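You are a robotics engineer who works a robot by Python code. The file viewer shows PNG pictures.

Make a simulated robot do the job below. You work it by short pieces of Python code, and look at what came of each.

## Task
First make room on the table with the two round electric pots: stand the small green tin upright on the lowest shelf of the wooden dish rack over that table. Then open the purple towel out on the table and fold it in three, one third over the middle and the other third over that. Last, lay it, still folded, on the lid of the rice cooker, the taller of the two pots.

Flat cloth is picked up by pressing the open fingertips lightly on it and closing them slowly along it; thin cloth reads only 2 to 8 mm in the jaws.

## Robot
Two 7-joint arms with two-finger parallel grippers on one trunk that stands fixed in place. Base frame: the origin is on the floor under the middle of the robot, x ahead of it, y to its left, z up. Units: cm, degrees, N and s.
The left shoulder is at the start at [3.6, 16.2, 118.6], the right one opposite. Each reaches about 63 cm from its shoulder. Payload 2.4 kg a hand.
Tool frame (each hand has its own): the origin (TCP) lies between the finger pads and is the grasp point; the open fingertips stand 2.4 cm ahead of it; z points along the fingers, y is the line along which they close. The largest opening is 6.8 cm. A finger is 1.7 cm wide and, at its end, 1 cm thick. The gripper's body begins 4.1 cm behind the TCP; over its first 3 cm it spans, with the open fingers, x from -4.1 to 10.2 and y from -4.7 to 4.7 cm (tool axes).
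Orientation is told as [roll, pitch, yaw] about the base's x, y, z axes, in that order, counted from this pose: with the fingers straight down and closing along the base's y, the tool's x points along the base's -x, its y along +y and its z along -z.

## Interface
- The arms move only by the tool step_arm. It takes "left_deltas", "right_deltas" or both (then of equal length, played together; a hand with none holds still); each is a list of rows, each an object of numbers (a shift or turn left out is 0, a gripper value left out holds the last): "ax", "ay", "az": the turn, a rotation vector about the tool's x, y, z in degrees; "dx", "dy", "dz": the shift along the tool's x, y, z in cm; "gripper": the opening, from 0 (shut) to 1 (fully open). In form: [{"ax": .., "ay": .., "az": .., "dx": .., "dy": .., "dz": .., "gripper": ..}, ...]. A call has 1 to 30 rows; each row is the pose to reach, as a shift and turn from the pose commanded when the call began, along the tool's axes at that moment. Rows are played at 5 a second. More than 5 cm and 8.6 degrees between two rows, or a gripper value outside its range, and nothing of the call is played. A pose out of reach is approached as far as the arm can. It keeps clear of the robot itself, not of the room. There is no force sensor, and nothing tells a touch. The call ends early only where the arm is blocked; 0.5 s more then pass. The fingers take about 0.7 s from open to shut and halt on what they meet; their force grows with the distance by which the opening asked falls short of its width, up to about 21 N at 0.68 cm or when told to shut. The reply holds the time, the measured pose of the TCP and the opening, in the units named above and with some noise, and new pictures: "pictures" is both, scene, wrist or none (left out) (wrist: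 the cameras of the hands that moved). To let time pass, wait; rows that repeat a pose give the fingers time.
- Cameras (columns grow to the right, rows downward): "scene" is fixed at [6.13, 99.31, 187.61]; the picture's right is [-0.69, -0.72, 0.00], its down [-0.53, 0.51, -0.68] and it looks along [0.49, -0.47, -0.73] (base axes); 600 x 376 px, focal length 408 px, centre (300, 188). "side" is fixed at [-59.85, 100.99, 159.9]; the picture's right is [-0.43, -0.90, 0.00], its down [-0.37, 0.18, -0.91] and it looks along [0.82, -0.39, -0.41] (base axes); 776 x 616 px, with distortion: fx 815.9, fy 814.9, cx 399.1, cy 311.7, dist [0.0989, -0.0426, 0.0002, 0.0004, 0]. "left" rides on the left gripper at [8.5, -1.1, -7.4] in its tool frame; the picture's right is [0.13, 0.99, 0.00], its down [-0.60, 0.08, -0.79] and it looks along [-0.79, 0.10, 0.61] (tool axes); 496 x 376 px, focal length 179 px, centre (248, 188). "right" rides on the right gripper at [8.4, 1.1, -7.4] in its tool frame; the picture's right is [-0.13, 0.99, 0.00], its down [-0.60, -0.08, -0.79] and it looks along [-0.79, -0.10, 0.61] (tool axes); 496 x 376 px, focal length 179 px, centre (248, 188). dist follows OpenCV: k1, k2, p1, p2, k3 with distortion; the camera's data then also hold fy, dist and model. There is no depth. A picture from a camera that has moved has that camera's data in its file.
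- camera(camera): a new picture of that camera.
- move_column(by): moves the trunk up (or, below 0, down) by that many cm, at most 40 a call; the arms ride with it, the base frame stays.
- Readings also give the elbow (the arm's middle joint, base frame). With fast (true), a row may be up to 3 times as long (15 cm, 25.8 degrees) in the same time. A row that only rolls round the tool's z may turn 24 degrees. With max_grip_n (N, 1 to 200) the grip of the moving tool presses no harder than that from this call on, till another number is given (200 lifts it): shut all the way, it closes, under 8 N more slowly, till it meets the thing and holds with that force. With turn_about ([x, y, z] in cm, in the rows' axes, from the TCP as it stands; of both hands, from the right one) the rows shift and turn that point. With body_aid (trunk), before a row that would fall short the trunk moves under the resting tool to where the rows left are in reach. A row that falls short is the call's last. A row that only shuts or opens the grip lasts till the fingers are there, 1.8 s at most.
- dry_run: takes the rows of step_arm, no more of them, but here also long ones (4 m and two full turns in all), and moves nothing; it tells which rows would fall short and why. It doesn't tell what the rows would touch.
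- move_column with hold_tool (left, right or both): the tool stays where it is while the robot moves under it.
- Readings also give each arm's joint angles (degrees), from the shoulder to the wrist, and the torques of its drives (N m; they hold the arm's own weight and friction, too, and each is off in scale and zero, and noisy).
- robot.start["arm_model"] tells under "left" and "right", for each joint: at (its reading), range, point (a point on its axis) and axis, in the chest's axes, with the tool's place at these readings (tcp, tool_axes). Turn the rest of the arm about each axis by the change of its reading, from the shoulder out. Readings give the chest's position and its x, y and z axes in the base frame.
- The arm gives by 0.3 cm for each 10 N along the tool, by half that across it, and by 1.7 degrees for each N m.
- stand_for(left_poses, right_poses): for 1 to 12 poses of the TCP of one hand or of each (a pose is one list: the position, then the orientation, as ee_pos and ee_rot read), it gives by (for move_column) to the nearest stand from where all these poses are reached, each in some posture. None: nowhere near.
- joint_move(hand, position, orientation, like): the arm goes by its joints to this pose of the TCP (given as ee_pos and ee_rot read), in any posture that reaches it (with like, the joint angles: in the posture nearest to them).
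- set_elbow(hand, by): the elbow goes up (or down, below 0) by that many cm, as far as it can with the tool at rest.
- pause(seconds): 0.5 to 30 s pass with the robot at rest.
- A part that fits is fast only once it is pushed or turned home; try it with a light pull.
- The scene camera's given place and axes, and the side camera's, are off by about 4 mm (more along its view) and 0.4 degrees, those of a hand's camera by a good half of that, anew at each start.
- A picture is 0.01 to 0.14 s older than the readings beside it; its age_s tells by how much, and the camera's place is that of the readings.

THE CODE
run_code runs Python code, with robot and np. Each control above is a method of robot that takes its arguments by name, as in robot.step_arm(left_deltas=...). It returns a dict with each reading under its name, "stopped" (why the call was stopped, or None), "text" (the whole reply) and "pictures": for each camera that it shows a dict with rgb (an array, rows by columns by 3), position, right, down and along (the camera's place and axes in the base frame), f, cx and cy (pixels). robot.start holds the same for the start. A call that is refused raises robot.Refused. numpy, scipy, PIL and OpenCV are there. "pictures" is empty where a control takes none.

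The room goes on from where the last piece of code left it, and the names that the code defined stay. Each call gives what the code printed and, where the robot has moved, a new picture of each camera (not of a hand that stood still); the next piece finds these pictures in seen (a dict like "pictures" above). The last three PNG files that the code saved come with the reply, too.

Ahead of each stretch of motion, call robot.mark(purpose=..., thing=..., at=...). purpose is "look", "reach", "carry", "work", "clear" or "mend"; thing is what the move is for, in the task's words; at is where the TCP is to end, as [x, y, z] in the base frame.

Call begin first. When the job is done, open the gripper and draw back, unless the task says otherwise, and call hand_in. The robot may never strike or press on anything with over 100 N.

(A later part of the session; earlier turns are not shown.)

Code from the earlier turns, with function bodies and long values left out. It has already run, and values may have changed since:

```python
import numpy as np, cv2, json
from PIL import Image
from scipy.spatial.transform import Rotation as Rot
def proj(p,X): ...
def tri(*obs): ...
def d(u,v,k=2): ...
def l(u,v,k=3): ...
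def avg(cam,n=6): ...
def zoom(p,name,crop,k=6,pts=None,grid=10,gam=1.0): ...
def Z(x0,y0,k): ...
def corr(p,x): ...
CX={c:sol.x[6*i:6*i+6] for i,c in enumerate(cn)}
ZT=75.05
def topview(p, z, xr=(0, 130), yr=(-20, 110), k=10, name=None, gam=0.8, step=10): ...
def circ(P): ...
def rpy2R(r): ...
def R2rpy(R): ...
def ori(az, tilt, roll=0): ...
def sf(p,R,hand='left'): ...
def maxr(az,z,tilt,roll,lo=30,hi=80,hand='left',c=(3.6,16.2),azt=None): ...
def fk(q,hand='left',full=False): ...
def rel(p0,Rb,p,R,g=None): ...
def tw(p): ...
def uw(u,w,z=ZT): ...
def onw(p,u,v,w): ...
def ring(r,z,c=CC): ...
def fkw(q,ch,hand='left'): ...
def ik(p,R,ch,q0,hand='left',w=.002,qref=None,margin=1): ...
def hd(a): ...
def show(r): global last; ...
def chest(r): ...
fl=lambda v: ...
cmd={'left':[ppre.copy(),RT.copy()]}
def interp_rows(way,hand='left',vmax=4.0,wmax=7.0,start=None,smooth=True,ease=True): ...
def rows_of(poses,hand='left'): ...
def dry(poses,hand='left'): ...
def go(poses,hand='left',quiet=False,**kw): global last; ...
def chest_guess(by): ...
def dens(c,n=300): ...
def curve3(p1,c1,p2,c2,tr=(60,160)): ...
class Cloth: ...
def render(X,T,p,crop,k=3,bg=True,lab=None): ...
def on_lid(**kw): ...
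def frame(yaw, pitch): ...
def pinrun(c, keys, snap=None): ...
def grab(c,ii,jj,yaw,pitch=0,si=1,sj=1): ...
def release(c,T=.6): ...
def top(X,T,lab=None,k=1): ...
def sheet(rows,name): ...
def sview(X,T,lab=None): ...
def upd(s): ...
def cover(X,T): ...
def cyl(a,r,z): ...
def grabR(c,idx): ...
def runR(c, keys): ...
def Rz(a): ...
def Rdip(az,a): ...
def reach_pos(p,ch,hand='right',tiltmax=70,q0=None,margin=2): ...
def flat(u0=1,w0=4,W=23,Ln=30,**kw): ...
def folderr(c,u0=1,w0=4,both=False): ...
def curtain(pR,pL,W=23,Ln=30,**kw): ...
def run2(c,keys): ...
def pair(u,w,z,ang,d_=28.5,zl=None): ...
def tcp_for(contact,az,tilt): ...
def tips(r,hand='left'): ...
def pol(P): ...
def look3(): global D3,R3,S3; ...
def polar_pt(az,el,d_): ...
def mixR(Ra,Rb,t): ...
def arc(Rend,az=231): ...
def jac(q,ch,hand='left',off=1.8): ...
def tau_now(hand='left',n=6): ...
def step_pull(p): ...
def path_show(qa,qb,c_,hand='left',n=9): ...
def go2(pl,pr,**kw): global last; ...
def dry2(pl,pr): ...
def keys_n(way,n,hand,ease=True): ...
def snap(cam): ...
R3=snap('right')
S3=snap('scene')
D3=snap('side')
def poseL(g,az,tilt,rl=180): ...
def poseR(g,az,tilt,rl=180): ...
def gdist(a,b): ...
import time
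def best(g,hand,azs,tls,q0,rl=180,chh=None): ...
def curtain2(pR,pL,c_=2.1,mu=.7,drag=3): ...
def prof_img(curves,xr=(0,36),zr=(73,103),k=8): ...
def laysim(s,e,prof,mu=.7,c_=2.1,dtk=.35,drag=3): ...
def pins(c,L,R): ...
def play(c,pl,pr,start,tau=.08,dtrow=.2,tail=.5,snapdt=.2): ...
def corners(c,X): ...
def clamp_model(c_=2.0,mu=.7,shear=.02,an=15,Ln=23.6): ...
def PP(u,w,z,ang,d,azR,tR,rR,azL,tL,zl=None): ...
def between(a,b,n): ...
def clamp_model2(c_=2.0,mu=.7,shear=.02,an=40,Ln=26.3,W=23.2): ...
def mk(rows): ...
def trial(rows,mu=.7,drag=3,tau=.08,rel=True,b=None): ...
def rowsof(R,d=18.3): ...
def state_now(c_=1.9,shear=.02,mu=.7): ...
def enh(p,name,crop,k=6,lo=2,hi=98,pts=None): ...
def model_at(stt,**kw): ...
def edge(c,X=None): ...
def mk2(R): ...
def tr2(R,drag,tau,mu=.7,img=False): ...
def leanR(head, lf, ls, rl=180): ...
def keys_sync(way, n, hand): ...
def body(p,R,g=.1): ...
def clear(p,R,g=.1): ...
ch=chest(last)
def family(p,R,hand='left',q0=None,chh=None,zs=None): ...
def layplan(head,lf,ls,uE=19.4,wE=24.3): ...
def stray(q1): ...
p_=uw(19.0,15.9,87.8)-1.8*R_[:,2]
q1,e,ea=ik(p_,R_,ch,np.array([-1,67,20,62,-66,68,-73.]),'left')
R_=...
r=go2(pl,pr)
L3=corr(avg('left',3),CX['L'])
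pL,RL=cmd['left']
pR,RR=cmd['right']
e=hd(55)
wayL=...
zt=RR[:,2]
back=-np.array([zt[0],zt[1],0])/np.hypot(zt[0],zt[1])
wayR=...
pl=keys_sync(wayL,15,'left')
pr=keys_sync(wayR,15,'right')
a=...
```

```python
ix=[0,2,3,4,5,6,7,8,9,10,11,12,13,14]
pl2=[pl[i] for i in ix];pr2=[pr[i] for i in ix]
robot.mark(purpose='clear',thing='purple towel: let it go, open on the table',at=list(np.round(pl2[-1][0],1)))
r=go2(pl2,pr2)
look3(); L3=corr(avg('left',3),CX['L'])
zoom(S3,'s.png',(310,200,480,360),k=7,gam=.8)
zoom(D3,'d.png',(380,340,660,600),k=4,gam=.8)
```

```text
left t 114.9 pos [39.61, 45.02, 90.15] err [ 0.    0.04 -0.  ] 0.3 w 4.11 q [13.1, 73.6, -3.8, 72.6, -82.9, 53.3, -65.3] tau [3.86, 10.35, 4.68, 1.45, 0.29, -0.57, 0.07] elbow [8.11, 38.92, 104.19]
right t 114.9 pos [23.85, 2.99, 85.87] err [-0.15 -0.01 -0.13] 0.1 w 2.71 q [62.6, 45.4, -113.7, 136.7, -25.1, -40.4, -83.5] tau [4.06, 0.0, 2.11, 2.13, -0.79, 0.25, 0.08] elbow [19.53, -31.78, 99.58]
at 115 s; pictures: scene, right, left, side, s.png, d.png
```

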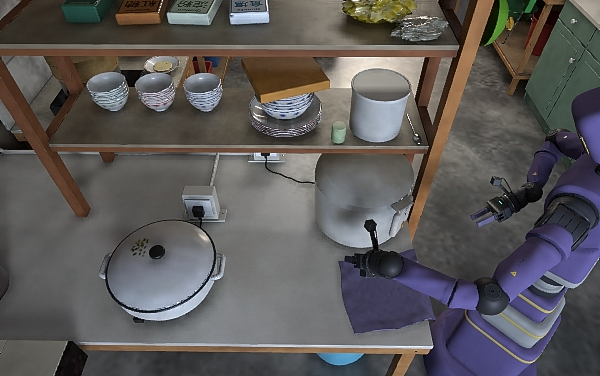

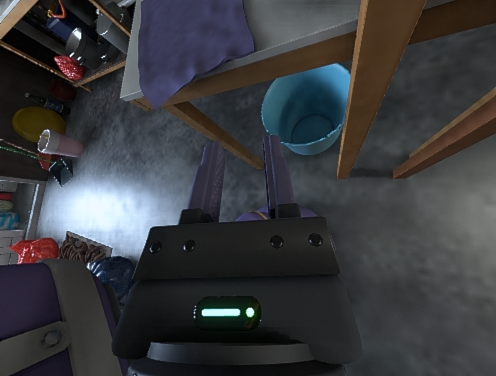

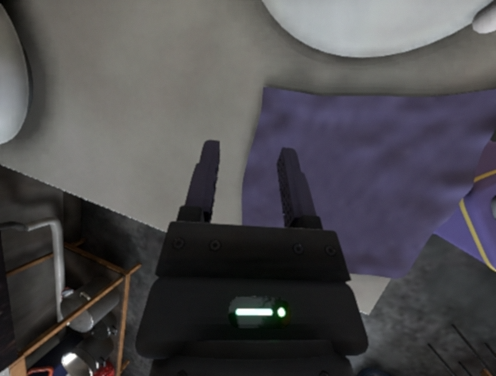

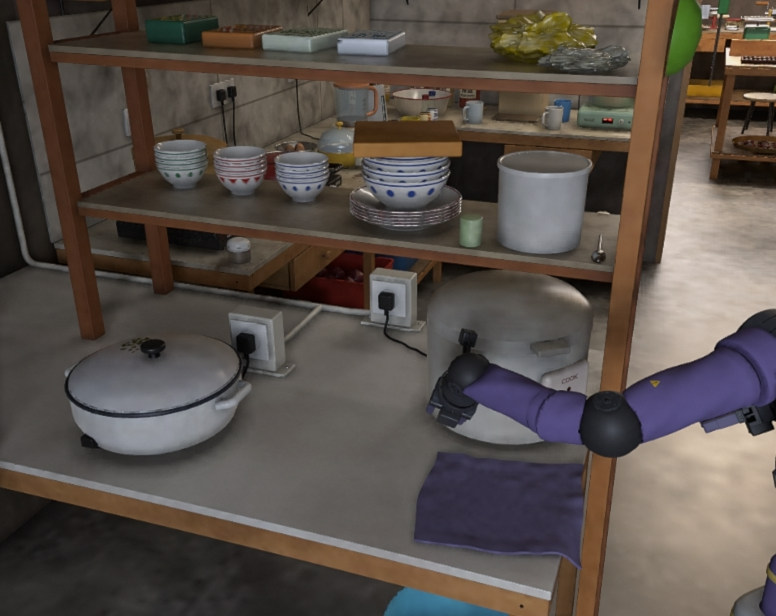

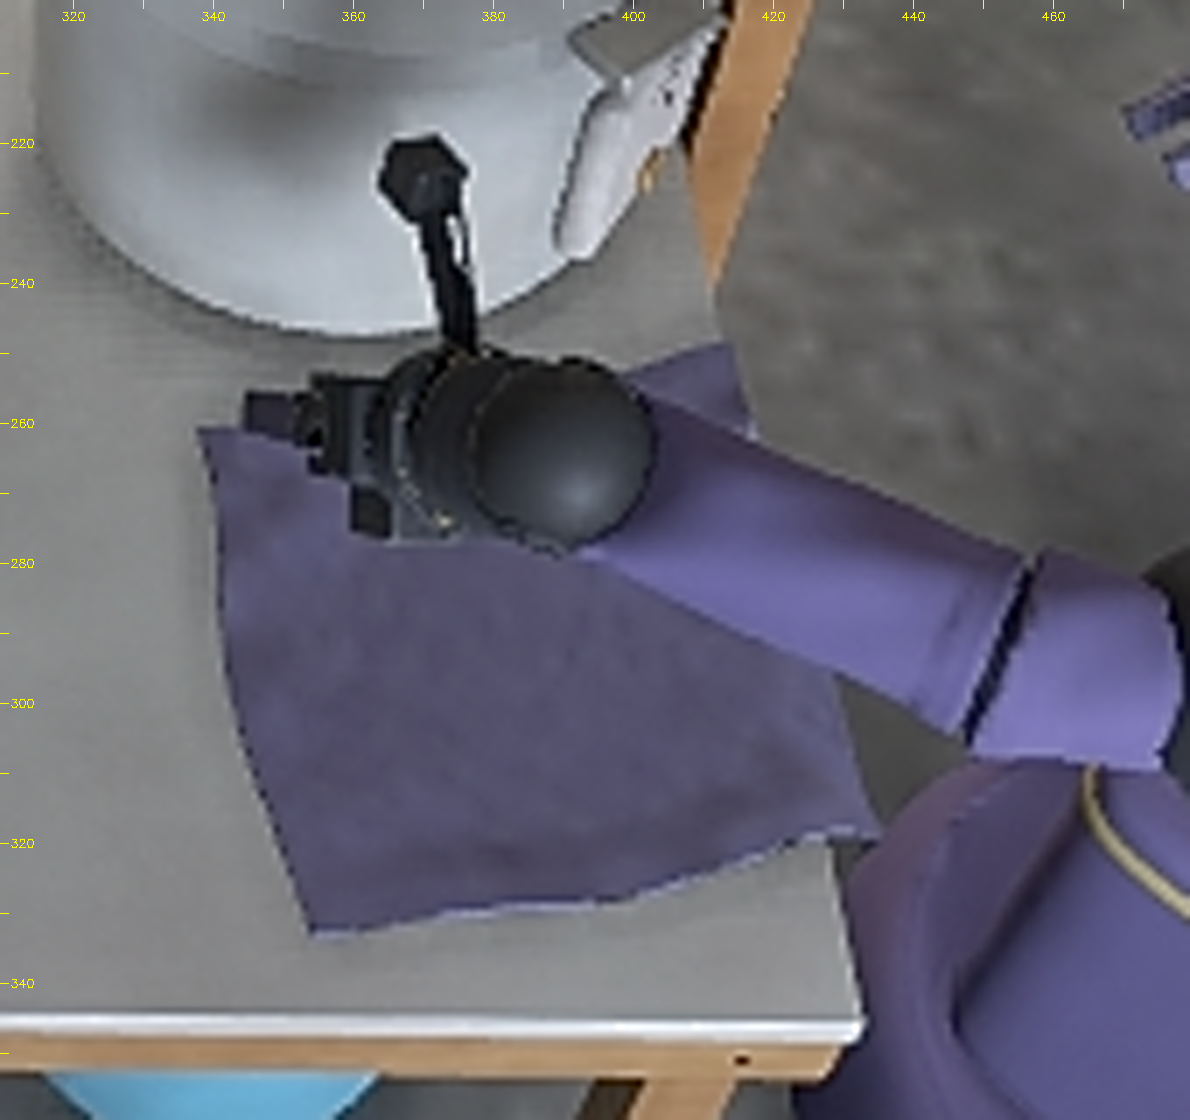

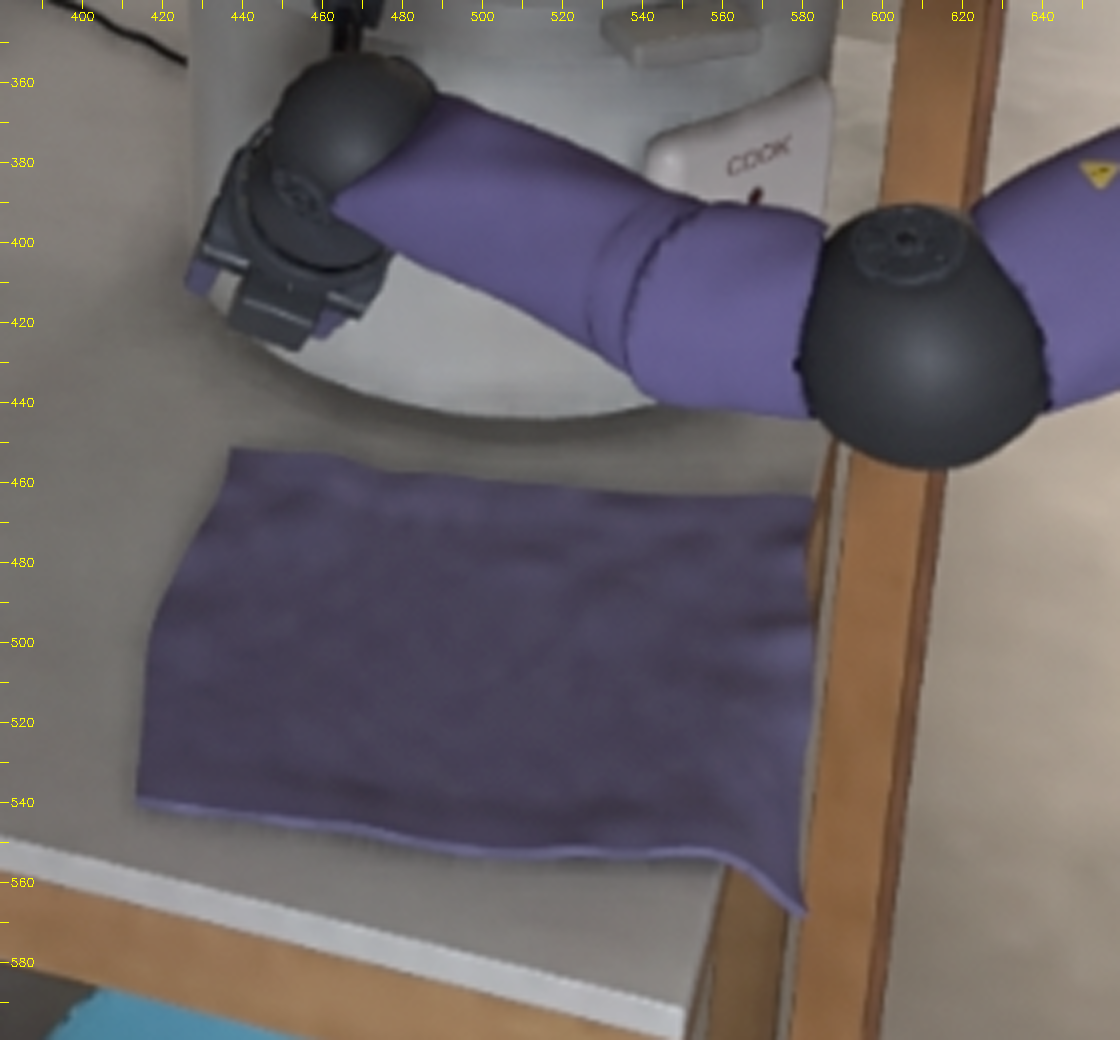

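```python
def tview(p,z,ur=(-6,32),wr=(-3,35),k=16,gam=.75,name=None,pts=None):
    # up = +w, left = +u  (as the scene camera sees it)
    us=np.arange(ur[1],ur[0],-1/k);ws=np.arange(wr[1],wr[0],-1/k);W_,U_=np.meshgrid(ws,us,indexing='ij')
    P=np.stack([12.1+.70711*(U_+W_).ravel(),42.95+.70711*(U_-W_).ravel(),np.full(U_.size,z)],1)
    uv=(proj(p,P)-.5).astype(np.float32);uv[((P-p['position'])@p['along'])<=0]=-10
    im=cv2.remap(p['rgb'],uv[:,0].reshape(U_.shape),uv[:,1].reshape(U_.shape),cv2.INTER_CUBIC);im=(255*(im/255.)**gam).astype(np.uint8);ov=im.copy()
    for u in range(int(np.ceil(ur[0]/5)*5),int(ur[1]),5): X=int((ur[1]-u)*k);cv2.line(ov,(X,0),(X,im.shape[0]),(255,255,0),1)
    for w in range(int(np.ceil(wr[0]/5)*5),int(wr[1]),5): Y=int((wr[1]-w)*k);cv2.line(ov,(0,Y),(im.shape[1],Y),(255,255,0),1)
    im=cv2.addWeighted(im,.72,ov,.28,0)
    for u in range(int(np.ceil(ur[0]/5)*5),int(ur[1]),5): cv2.putText(im,'u%d'%u,(int((ur[1]-u)*k)+2,12),0,.45,(255,255,0),1)
    for w in range(int(np.ceil(wr[0]/5)*5),int(wr[1]),5): cv2.putText(im,'w%d'%w,(2,int((wr[1]-w)*k)-2),0,.45,(255,255,0),1)
    if pts is not None:
        for u,w in pts: cv2.circle(im,(int((ur[1]-u)*k),int((wr[1]-w)*k)),3,(255,0,0),-1)
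    if name: Image.fromarray(im).save(name)
    return im
Image.fromarray(np.hstack([tview(S3,ZT+.3),tview(D3,ZT+.3),tview(L3,ZT+.3)])).save('t.png')
for n_,P in (('A',tri((S3,354,333),(D3,413.5,539.5))),('D',tri((S3,435.5,319.5),(D3,581,568.5))),('B',tri((S3,337.8,261),(D3,437,451.5))),('C',tri((S3,414,249),(D3,583.5,463.5)))):
    print(n_,np.round(tw(P[0]),1),round(P[0][2],1),P[1])
zoom(R3,'r.png',(110,0,290,130),k=6,gam=.6)
```

```text
A [21.7  3.1] 75.5 [0.02, 0.02]
D [-3.   8.7] 72.8 [0.07, 0.07]
B [25.1 26.6] 75.6 [0.01, 0.01]
C [-0.  31.4] 75.9 [0.11, 0.11]
at 115 s; pictures: t.png, r.png
```

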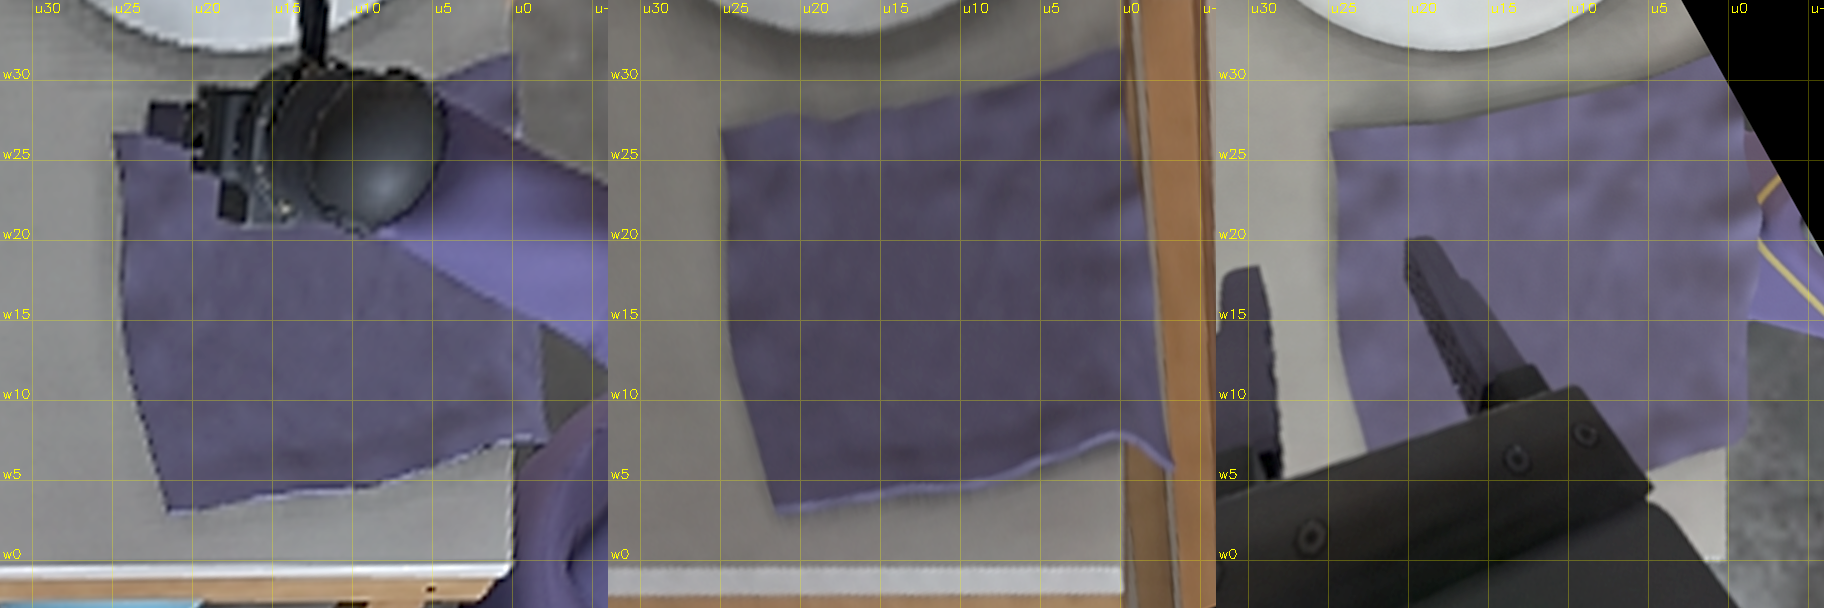

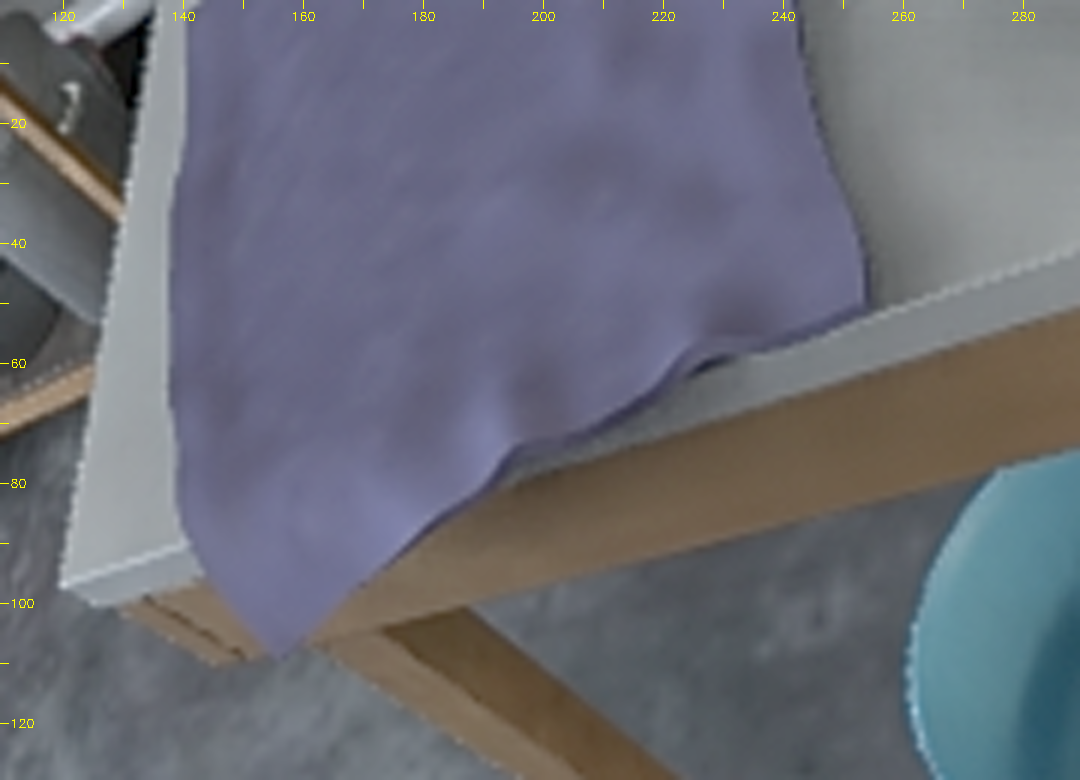

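```python
def flat4(A,B,C,D,c_=2.1,mu=.5,mus=.5,shear=.03,nx=15,ny=17,W=23.5,Ln=26.1,drag=4):
    # index [i,j]: i from edge BC (0) to DA, j from edge CD (0) to AB
    c=Cloth(W=W,Ln=Ln,nx=nx,ny=ny,th=.4,c=c_,mu=mu,mus=mus,shear=shear,drag=drag)
    a=c.uv[:,:1]/W;b=c.uv[:,1:]/Ln;A,B,C,D=map(np.array,(A,B,C,D))
    q=(1-a)*((1-b)*C+b*B)+a*((1-b)*D+b*A);c.X=np.array([uw(u,w,ZT+.2) for u,w in q]);return c
for c_ in (1.6,1.9,2.2,2.5):
    c=flat4((21.8,3.3),(25.4,26.5),(-.3,31.6),(-3.9,8.4),c_=c_,drag=10);c.run(1.2);print(c_,corners(c,c.X)[3])
# 2-D stability of a single flap and of the second flap
def strip2d(c_,f1,f2=None,L=23.5,n=25):
    c=Cloth(W=L,Ln=3,nx=n,ny=3,th=.4,c=c_,mu=.5,mus=.5,drag=8,shear=.05);c.cooker=False
    s=c.uv[:,0];r1=.6;r2=1.0
    def path(s):
        if s<f1-np.pi*r1/2: return (f1+np.pi*r1/2+(f1-np.pi*r1/2-s),2*r1)
        if s<f1+np.pi*r1/2: a=(s-(f1-np.pi*r1/2))/r1;return (f1+np.pi*r1/2-r1*np.sin(a),r1+r1*np.cos(a))
        if f2 is None or s<L-f2-np.pi*r2/2: return (s,0)
        s0=L-f2-np.pi*r2/2
        if s<s0+np.pi*r2: a=(s-s0)/r2;return (s0+r2*np.sin(a),r2-r2*np.cos(a))
        return (s0-(s-s0-np.pi*r2),2*r2)
    q=np.array([path(x) for x in s]);c.X=np.array([uw(15+b,2+x,ZT+.2+z) for (x,z),b in zip(q,c.uv[:,1])])
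    c.run(2.0,dt=3e-4);Y=c.X[c.I[:,1]];return tw(Y)[:,1],Y[:,2]
ims=[]
for c_ in (1.8,2.1,2.4):
    row=[]
    for f1,f2 in ((7,None),(7.8,None),(7.8,7.8),(7.3,8.6)):
        x,z=strip2d(c_,f1,f2);row.append(prof_img([(x,z)],xr=(0,28),zr=(74,83),k=12))
    ims.append(row)
sheet(ims,'sim.png')
```

```text
1.6 [-0.9, 8.4, 70.9]
1.9 [-1.1, 8.4, 71.0]
2.2 [-1.5, 8.4, 71.2]
2.5 [-2.0, 8.4, 71.5]
at 115 s; pictures: sim.png
```

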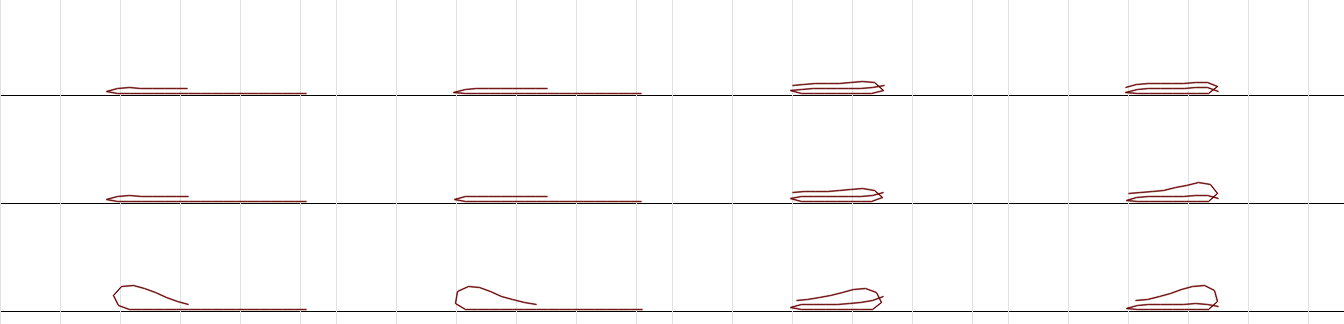

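```python
def topuw(X,T,lab=None):
    return top(X,T,lab)
def sq(c_=2.3,W=23.5,Ln=26.1,nx=16,ny=17,mu=.5,mus=.4,shear=.03,u0=2,w0=3):
    c=Cloth(W=W,Ln=Ln,nx=nx,ny=ny,th=.4,c=c_,mu=mu,mus=mus,shear=shear,drag=2.5);c.cooker=False
    c.X=np.array([uw(u0+b,w0+a,ZT+.2) for a,b in c.uv]);c.o=(u0,w0);return c   # i along +w from the front edge
def edgefold(c,theta,H=5,over=0,zend=2.6,flap=None,T=1.6,side=0,jm=None):
    """true edge grasp (tangent stood upright), carried over; theta = further lean at the end"""
    hx=c.h[0];flap=flap or c.W/3;jm=c.ny//2 if jm is None else jm
    i0,i1=(0,1) if side==0 else (-1,-2);sg=1 if side==0 else -1
    c.pin=np.array([c.I[i0,jm],c.I[i1,jm]]);P1=c.X[c.I[i1,jm]].copy();ew=hd(-45)*sg;ez=np.array([0,0,1.])
    def pose(d_,z,ang): b=P1+ew*d_+ez*z;return np.array([b+hx*(-ew*np.cos(ang)+ez*np.sin(ang)),b])
    c.run(.4,lambda s_:pose(0,.1*s_,np.pi/2*s_))
    D_=2*(flap-hx)+over-np.maximum(zend-.8,0)*.6
    def f(s_):
        a=.5-.5*np.cos(np.pi*s_);return pose(D_*a,.1+H*np.sin(np.pi*s_)**.8*(1-.0*s_)+(zend-.3)*a*a,np.pi/2+np.radians(theta)*a)
    out=[]
    for k in range(4): c.run(T/4,lambda s_:f((k+s_)/4));out.append(c.X.copy())
    c.run(.3,lambda s_:f(1));out.append(c.X.copy());out.append(release(c,1.0));return out
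def ferr(c,sides=(0,)):
    a=c.uv[:,0];L3=c.W/3;t=a.copy()
    if 0 in sides: t=np.where(a<L3,2*L3-a,t)
    if 1 in sides: t=np.where(a>2*L3,4*L3-a,t)
    d_=tw(c.X)-np.c_[c.uv[:,1],t];d_-=np.median(d_[(a>=L3)&(a<=2*L3)],axis=0);e=np.linalg.norm(d_,axis=1);return round(e.mean(),2),round(e.max(),1)
t0=time.time();rows=[]
for c_,W,Ln,th_ in ((2.2,23.5,26.1,10),(2.2,23.5,26.1,50),(2.6,23.5,26.1,50),(2.6,26.1,23.5,10)):
    c=sq(c_,W,Ln);o=edgefold(c,th_,H=3.5);print(c_,W,th_,ferr(c))
    rows.append([top(Y,c.T) for Y in (o[1],o[2],o[4],o[5])]+[prof_img([(tw(Y[c.I[:,8]])[:,1],Y[c.I[:,8],2]) for Y in o],xr=(0,32),zr=(74,104))])
sheet(rows,'sim.png');print(time.time()-t0)
```

```text
2.2 23.5 10 (np.float64(0.02), np.float64(0.1))
2.2 23.5 50 (np.float64(0.02), np.float64(0.1))
2.6 23.5 50 (np.float64(0.02), np.float64(0.1))
2.6 26.1 10 (np.float64(0.02), np.float64(0.1))
15.10575532913208
at 115 s; pictures: sim.png
```

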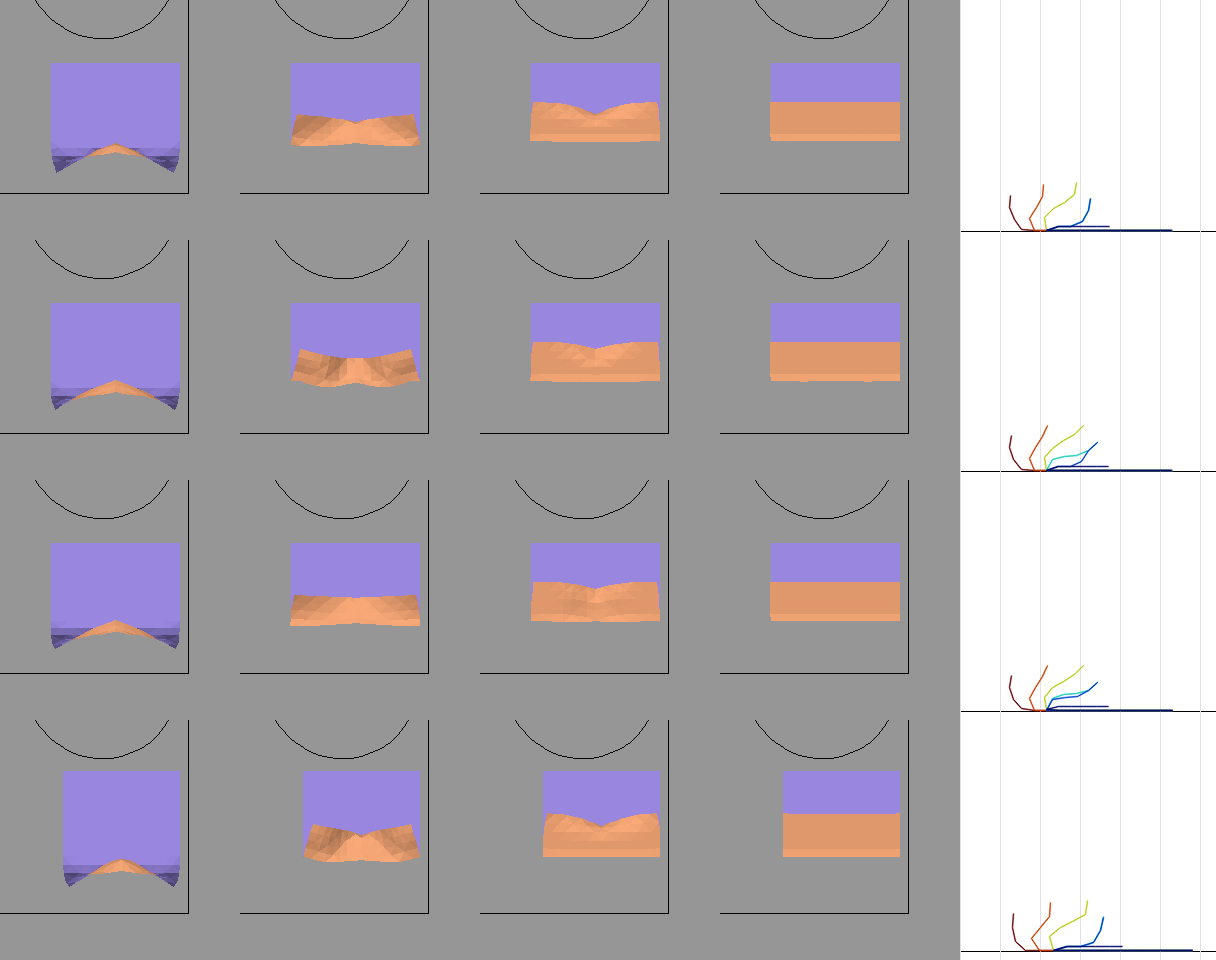

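```python
def edgefold2(c,theta,k=2,H=3.5,over=0,zend=2.4,flap=None,T=1.6,dt=3e-4,loop=True,side=0):
    hx=c.h[0];flap=flap or c.W/3;jm=c.ny//2;sg=1 if side==0 else -1
    idx=list(range(2*k+1)) if loop else list(range(k+1));n=len(idx)-1
    c.pin=np.array([c.I[i if side==0 else -1-i,jm] for i in idx]);X0=c.X[c.pin].copy();ew=hd(-45)*sg;ez=np.array([0,0,1.])
    P1=X0[-1].copy()
    hts=np.array([k-abs(i-k) if loop else k-i for i in idx])*hx;off=np.array([-.4*(i<k)-.2*(i==k) if loop else 0 for i in idx])
    def pose(d_,z,ang):
        t_=-ew*np.cos(ang)+ez*np.sin(ang);n_=ew*np.sin(ang)+ez*np.cos(ang);return P1+ew*d_+ez*z+np.outer(hts,t_)+np.outer(off,n_)
    X1=pose(0,.1,np.pi/2)
    def g0(s_):
        Y=X0+(X1-X0)*s_;Y[:,2]=X0[:,2]+(X1[:,2]-X0[:,2])*np.sqrt(1-(1-s_)**2);return Y
    c.run(.3,g0,dt=dt)
    D_=2*(flap-n*hx)+over
    def f(s_):
        a=.5-.5*np.cos(np.pi*s_);return pose(D_*a,.1+H*np.sin(np.pi*s_)**.8+(zend-.3)*a*a,np.pi/2+np.radians(theta)*a)
    out=[]
    for q in range(4): c.run(T/4,lambda s_:f((q+s_)/4),dt=dt);out.append(c.X.copy())
    c.run(.2,lambda s_:f(1),dt=dt);out.append(c.X.copy());c.pin=None;c.run(.8,dt=dt);out.append(c.X.copy());return out
t0=time.time();rows=[]
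for c_,th_,k,loop,over,H in ((2.4,10,2,False,-1.5,2.8),(2.4,10,2,True,0,2.0),(2.4,45,2,True,0,2.0)):
    c=sq(c_,23.5,26.1,nx=25,ny=21);o=edgefold2(c,th_,k=k,loop=loop,over=over,H=H,T=1.2);print(c_,th_,loop,ferr(c),time.time()-t0)
    rows.append([top(Y,c.T) for Y in (o[1],o[2],o[4],o[5])]+[prof_img([(tw(Y[c.I[:,10]])[:,1],Y[c.I[:,10],2]) for Y in o],xr=(0,32),zr=(74,104))])
sheet(rows,'sim.png')
```

```text
2.4 10 False (np.float64(0.82), np.float64(2.9)) 7.678362131118774
2.4 10 True (np.float64(2.83), np.float64(15.7)) 16.06096577644348
2.4 45 True (np.float64(2.83), np.float64(15.7)) 23.495914220809937
at 115 s; pictures: sim.png
```

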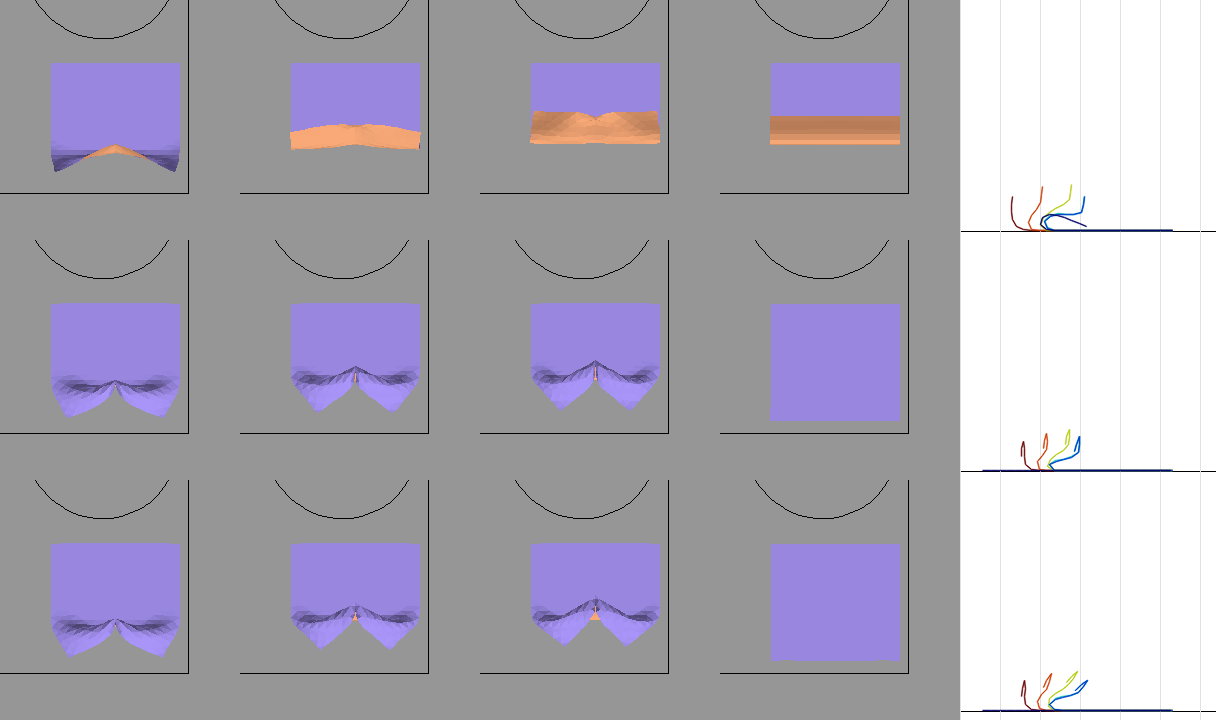

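```python
def pleatfold(c,theta,H=3.5,over=0,zend=2.4,flap=None,T=1.2,dt=3e-4,rows_=(0,1),side=0,jm=None,kp=1):
    hx,hy=c.h;flap=flap or c.W/3;jm=c.ny//2 if jm is None else jm;sg=1 if side==0 else -1
    ii=[i if side==0 else -1-i for i in rows_];js=list(range(-kp,kp+1))
    c.pin=np.array([c.I[i,jm+j] for i in ii for j in js]);X0=c.X[c.pin].copy();ew=hd(-45)*sg;eu=hd(45);ez=np.array([0,0,1.])
    P0=np.mean([c.X[c.I[i,jm]] for i in ii],0);dd=np.mean(rows_)*hx
    loc=np.array([[(i*hx-dd),.2*np.sign(j),(kp-abs(j))*hy*.98] for i in rows_ for j in js])
    def pose(d_,z,ang):
        a=ew*np.cos(ang)-ez*np.sin(ang);n_=ew*np.sin(ang)+ez*np.cos(ang);return P0+ew*d_+ez*z+np.outer(loc[:,0],a)+np.outer(loc[:,1],eu)+np.outer(loc[:,2],n_)
    X1=pose(0,.05,0)
    def g0(s_):
        Y=X0+(X1-X0)*s_;Y[:,2]=X0[:,2]+(X1[:,2]-X0[:,2])*np.sqrt(1-(1-s_)**2);return Y
    c.run(.3,g0,dt=dt);D_=2*(flap-dd)+over
    def f(s_):
        a=.5-.5*np.cos(np.pi*s_);return pose(D_*a,.05+H*np.sin(np.pi*s_)**.8+(zend-.3)*a*a,np.radians(theta)*min(1,s_*1.2))
    out=[]
    for q in range(4): c.run(T/4,lambda s_:f((q+s_)/4),dt=dt);out.append(c.X.copy())
    c.run(.2,lambda s_:f(1),dt=dt);out.append(c.X.copy());c.pin=None;c.run(.8,dt=dt);out.append(c.X.copy());return out
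def shw(c,o): return [top(Y,c.T) for Y in (o[1],o[2],o[4],o[5])]+[prof_img([(tw(Y[c.I[:,c.ny//2]])[:,1],Y[c.I[:,c.ny//2],2]) for Y in o],xr=(0,32),zr=(74,104))]
t0=time.time();rows=[]
for th_,ov in ((10,0),(45,0)):
    c=sq(2.3,23.5,26.1,nx=22,ny=21);o=edgefold2(c,th_,k=1,loop=True,over=ov,H=2.8,T=1.2);print('loop',th_,ferr(c),time.time()-t0);rows.append(shw(c,o))
for th_,ov in ((40,-1.5),(70,-1.5),(100,-1)):
    c=sq(2.3,23.5,26.1,nx=22,ny=19);o=pleatfold(c,th_,over=ov,H=3.5,zend=2.8);print('pleat',th_,ferr(c),time.time()-t0);rows.append(shw(c,o))
sheet(rows,'sim.png')
```

```text
loop 10 (np.float64(1.51), np.float64(14.8)) 7.085148572921753
loop 45 (np.float64(0.08), np.float64(1.0)) 14.501631259918213
pleat 40 (np.float64(1.66), np.float64(14.6)) 23.448801279067993
pleat 70 (np.float64(1.42), np.float64(14.6)) 30.43818235397339
pleat 100 (np.float64(1.07), np.float64(13.4)) 37.527979612350464
at 115 s; pictures: sim.png
```

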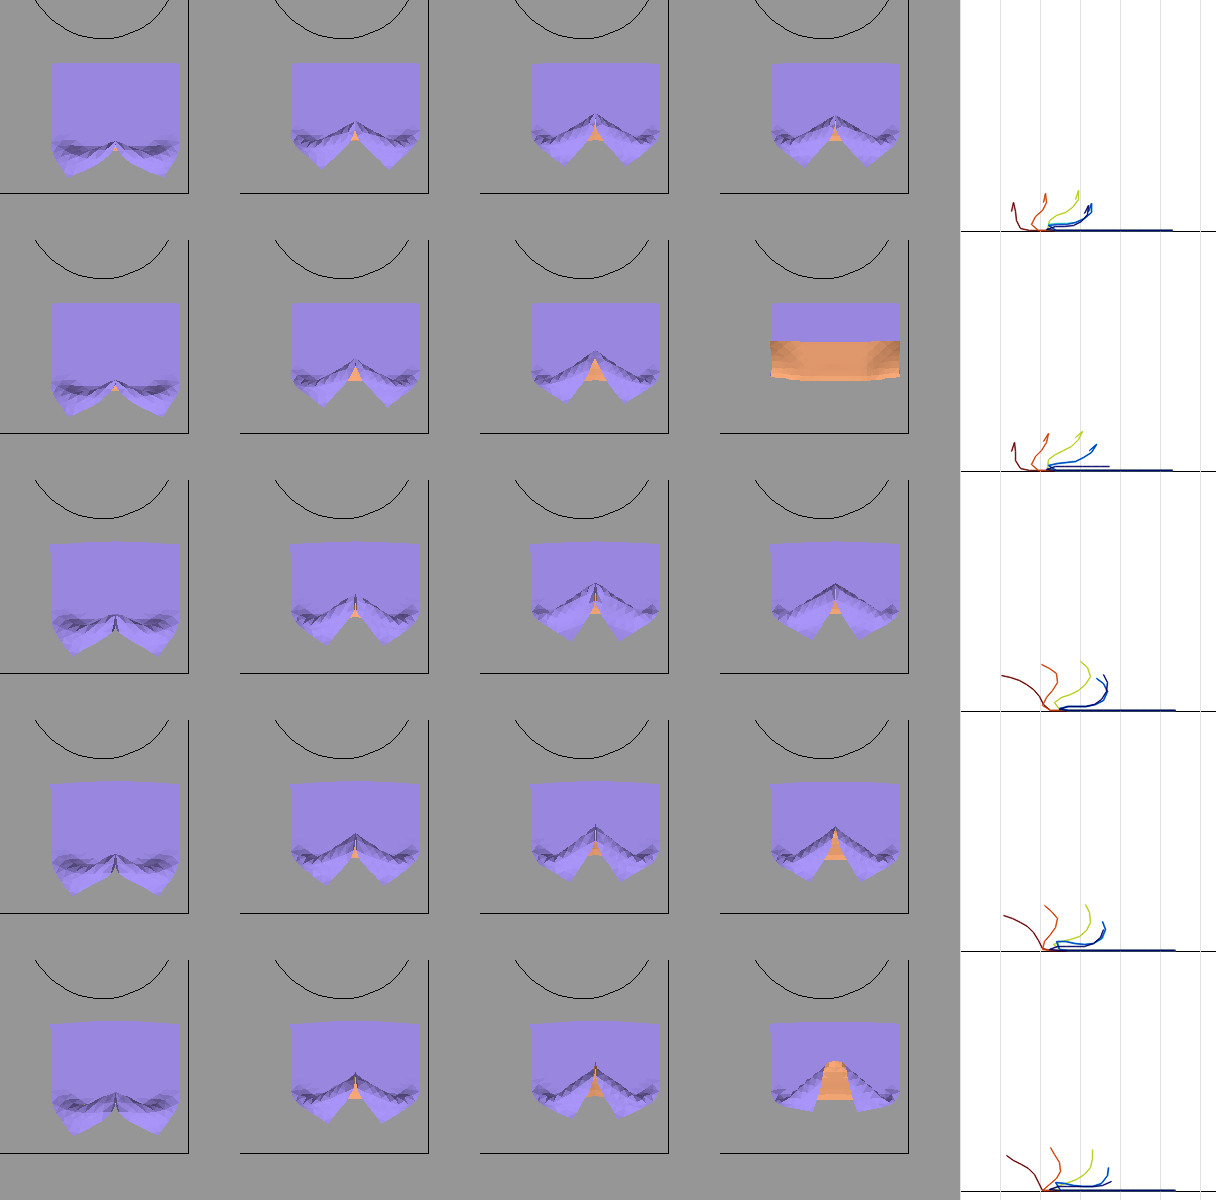

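```python
def cornerfold(c,j0,theta=10,H=4,over=0,du=0,zend=2.2,flap=None,T=1.0,dt=4e-4,side=0):
    hx,hy=c.h;flap=flap or c.W/3;sg=1 if side==0 else -1;dj=1 if j0==0 else -1
    i=lambda k:k if side==0 else -1-k
    c.pin=np.array([c.I[i(1),j0+dj],c.I[i(2),j0+2*dj]]);X0=c.X[c.pin].copy();ew=hd(-45)*sg;eu=hd(45);ez=np.array([0,0,1.]);L=np.hypot(hx,hy)
    P1=X0[1].copy();tgt=uw(c.o[0]+c.uv[c.pin[1],1]+du*dj,c.o[1]+(2*flap-2*hx+over if side==0 else c.W-(2*flap-2*hx+over)),ZT+.2)
    out_=(X0[0]-X0[1])/np.linalg.norm(X0[0]-X0[1]);X1=np.array([P1+ez*L,P1])
    c.run(.25,lambda s_:np.array([P1+L*(out_*np.cos(s_*np.pi/2)+ez*np.sin(s_*np.pi/2)),P1]),dt=dt)
    def f(s_):
        a=.5-.5*np.cos(np.pi*s_);b=P1+(tgt-P1)*a+ez*(H*np.sin(np.pi*s_)**.8+(zend-.3)*a*a);t_=np.radians(theta)*a
        return np.array([b+L*(ez*np.cos(t_)+ew*np.sin(t_)),b])
    c.run(T,f,dt=dt);c.run(.2,lambda s_:f(1),dt=dt);o=[c.X.copy()];c.pin=None;c.run(.6,dt=dt);o.append(c.X.copy());return o
t0=time.time();rows=[]
for c_,W,Ln,nx,ny in ((2.3,23.5,26.1,20,21),(2.3,26.1,23.5,22,19),(2.0,23.5,26.1,15,17)):
    c=sq(c_,W,Ln,nx=nx,ny=ny);o=cornerfold(c,0,over=-1.5,du=1)+cornerfold(c,-1,over=-1.5,du=1);print(c_,W,ferr(c),time.time()-t0)
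    rows.append([top(Y,c.T) for Y in o])
sheet(rows,'sim.png');rows=[]
for th_,T_,k in ((60,.5,1),(80,1.0,1),(60,.5,2),(90,.6,2)):
    c=sq(2.3,26.1,23.5,nx=25,ny=19);o=edgefold2(c,th_,k=k,loop=True,over=1,H=3,T=T_,zend=3);print('loop',th_,T_,k,ferr(c),time.time()-t0);rows.append(shw(c,o))
sheet(rows,'sim2.png')
```

```text
2.3 23.5 (np.float64(2.94), np.float64(15.8)) 7.085474729537964
2.3 26.1 (np.float64(0.86), np.float64(2.6)) 16.235182285308838
2.0 23.5 (np.float64(3.0), np.float64(15.9)) 22.308921575546265
loop 60 0.5 1 (np.float64(0.02), np.float64(0.1)) 28.132400274276733
loop 80 1.0 1 (np.float64(0.46), np.float64(1.4)) 35.74888730049133
loop 60 0.5 2 (np.float64(0.02), np.float64(0.0)) 41.13727831840515
loop 90 0.6 2 (np.float64(0.02), np.float64(0.0)) 47.59355306625366
at 115 s; pictures: sim.png, sim2.png
```

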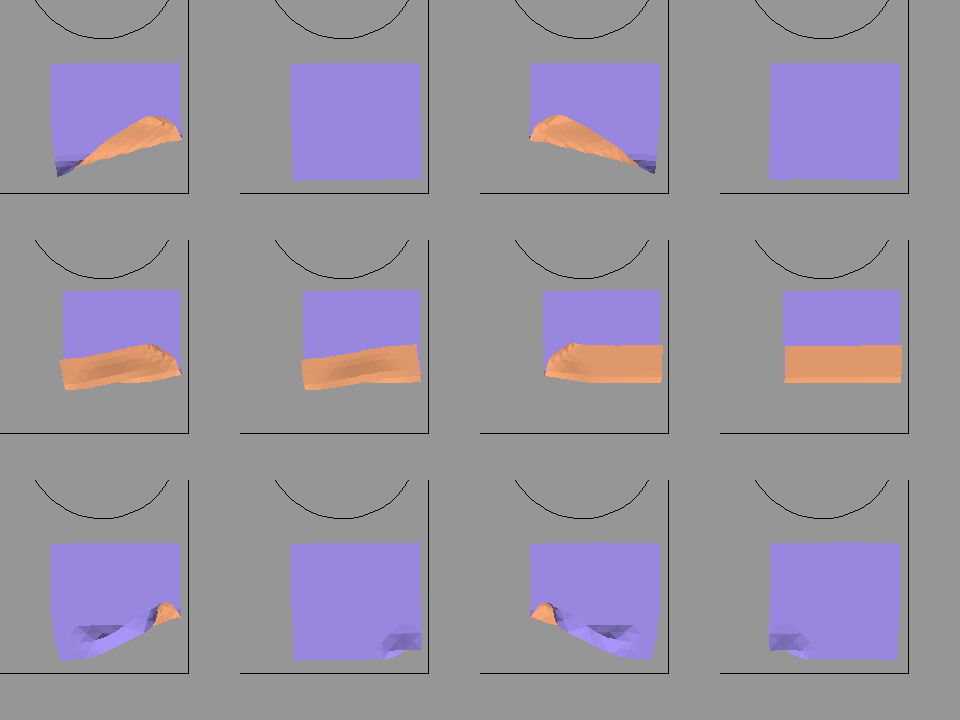

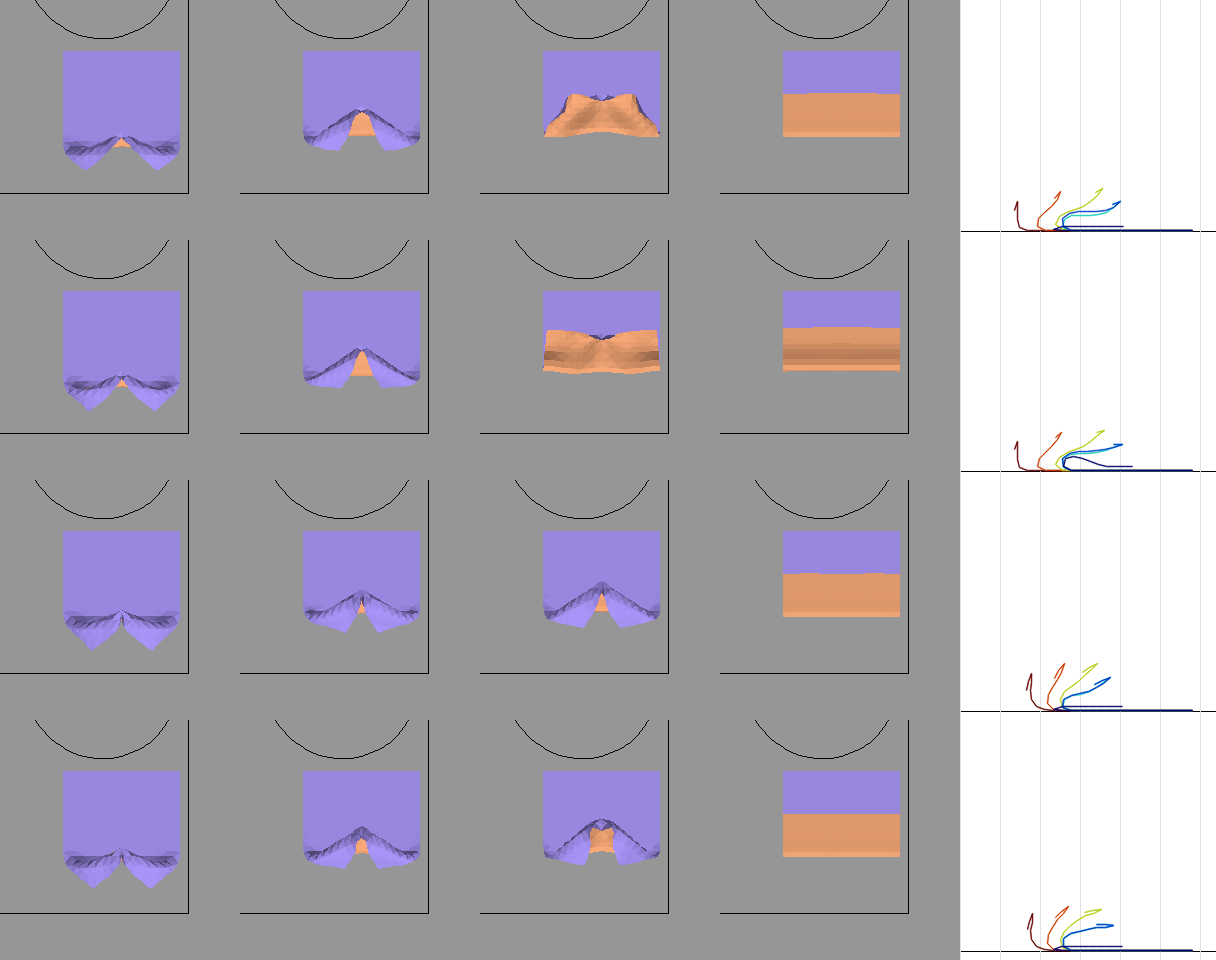

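```python
def near(c,u,w): return int(np.argmin(np.linalg.norm(tw(c.X)-[u,w],axis=1)))
def slide(c,pts,d,T=1.0,dt=5e-4):
    c.pin=np.array([near(c,*p) for p in pts]);X0=c.X[c.pin].copy();dv=uw(*d)-uw(0,0);c.run(T,lambda s_:X0+dv*(.5-.5*np.cos(np.pi*s_)),dt=dt);c.pin=None;c.run(.3,dt=dt);return c.X.copy()
rows=[]
for sh,mu in ((.002,.6),(.01,.6),(.03,1.)):
    r_=[]
    for pts,d in (([(19.5,5.8),(17.9,9.4)],(3.2,-2.4)),([(20.5,9),(19,12.5)],(3.4,-2.2))):
        c=flat4((21.8,3.3),(25.4,26.5),(-.3,31.6),(-3.9,8.4),c_=2.5,mu=mu,shear=sh,drag=6);c.run(.5);X=slide(c,pts,d);print(sh,mu,corners(c,X),round(X[:,2].max()-ZT,1));r_.append(top(X,c.T))
    rows+=r_
sheet([rows],'sim.png')
```

```text
0.002 0.6 [[-0.2, 31.6, 74.8], [24.9, 24.7, 75.2], [15.5, 3.9, 75.2], [-0.3, 11.6, 65.7]] 0.6
0.002 0.6 [[-0.2, 31.3, 74.8], [24.9, 24.4, 75.2], [19.6, 2.0, 75.2], [-0.6, 9.1, 69.3]] 0.4
0.01 0.6 [[-0.2, 31.6, 74.9], [25.1, 24.6, 75.2], [16.4, 2.8, 75.2], [-0.3, 10.6, 66.3]] 0.3
0.01 0.6 [[-0.2, 31.4, 74.9], [25.2, 25.1, 75.2], [18.0, 2.7, 75.2], [-0.2, 9.6, 67.8]] 0.5
0.03 1.0 [[-0.2, 31.5, 74.8], [25.3, 25.2, 75.2], [18.1, 2.8, 75.2], [-0.5, 9.8, 67.9]] 0.5
0.03 1.0 [[-0.2, 31.5, 74.8], [25.3, 25.4, 75.2], [18.7, 2.9, 75.2], [-0.3, 9.3, 68.7]] 0.5
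at 115 s; pictures: sim.png
```

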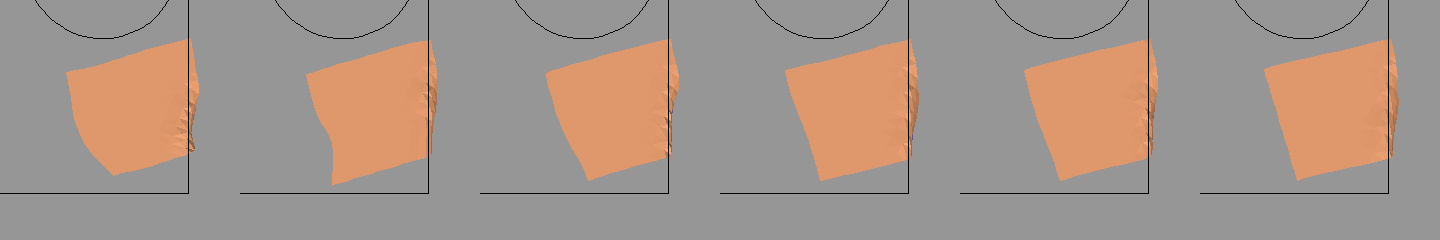

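```python
rows=[];o_=np.array([30,8])
for sh,mu in ((.0005,.6),(.003,.6),(.03,1.)):
    for pts,d in (([(19.5,5.8),(17.9,9.4)],(3.2,-2.4)),([(20.5,9),(19,12.5)],(3.4,-2.2))):
        c=flat4(*[np.array(p)+o_ for p in ((21.8,3.3),(25.4,26.5),(-.3,31.6),(-3.9,8.4))],c_=2.5,mu=mu,shear=sh,drag=6);c.cooker=False;X=slide(c,[np.array(p)+o_ for p in pts],d)
        X=X-(uw(*o_)-uw(0,0));print(sh,mu,corners(c,X),round(X[:,2].max()-ZT,1));rows.append(top(X,c.T))
sheet([rows],'sim.png')
```

```text
0.0005 0.6 [[-0.3, 31.6, 75.2], [24.7, 25.5, 75.2], [24.7, 2.4, 75.2], [-0.3, 8.5, 75.2]] 0.2
0.0005 0.6 [[-0.3, 31.5, 75.2], [24.7, 24.5, 75.2], [22.0, 2.8, 75.2], [-3.1, 9.9, 75.2]] 0.2
0.003 0.6 [[-0.3, 31.4, 75.2], [24.9, 25.2, 75.2], [24.8, 1.9, 75.2], [-0.3, 8.1, 75.2]] 0.2
0.003 0.6 [[-0.2, 31.4, 75.2], [24.9, 24.6, 75.2], [23.0, 1.9, 75.2], [-2.2, 8.8, 75.2]] 0.2
0.03 1.0 [[0.3, 30.2, 75.2], [26.0, 25.7, 75.2], [24.1, 2.4, 75.2], [-1.5, 6.8, 75.2]] 0.2
0.03 1.0 [[1.0, 30.2, 75.2], [26.6, 25.2, 75.2], [24.2, 1.9, 75.2], [-1.4, 6.9, 75.2]] 0.2
at 115 s; pictures: sim.png
```

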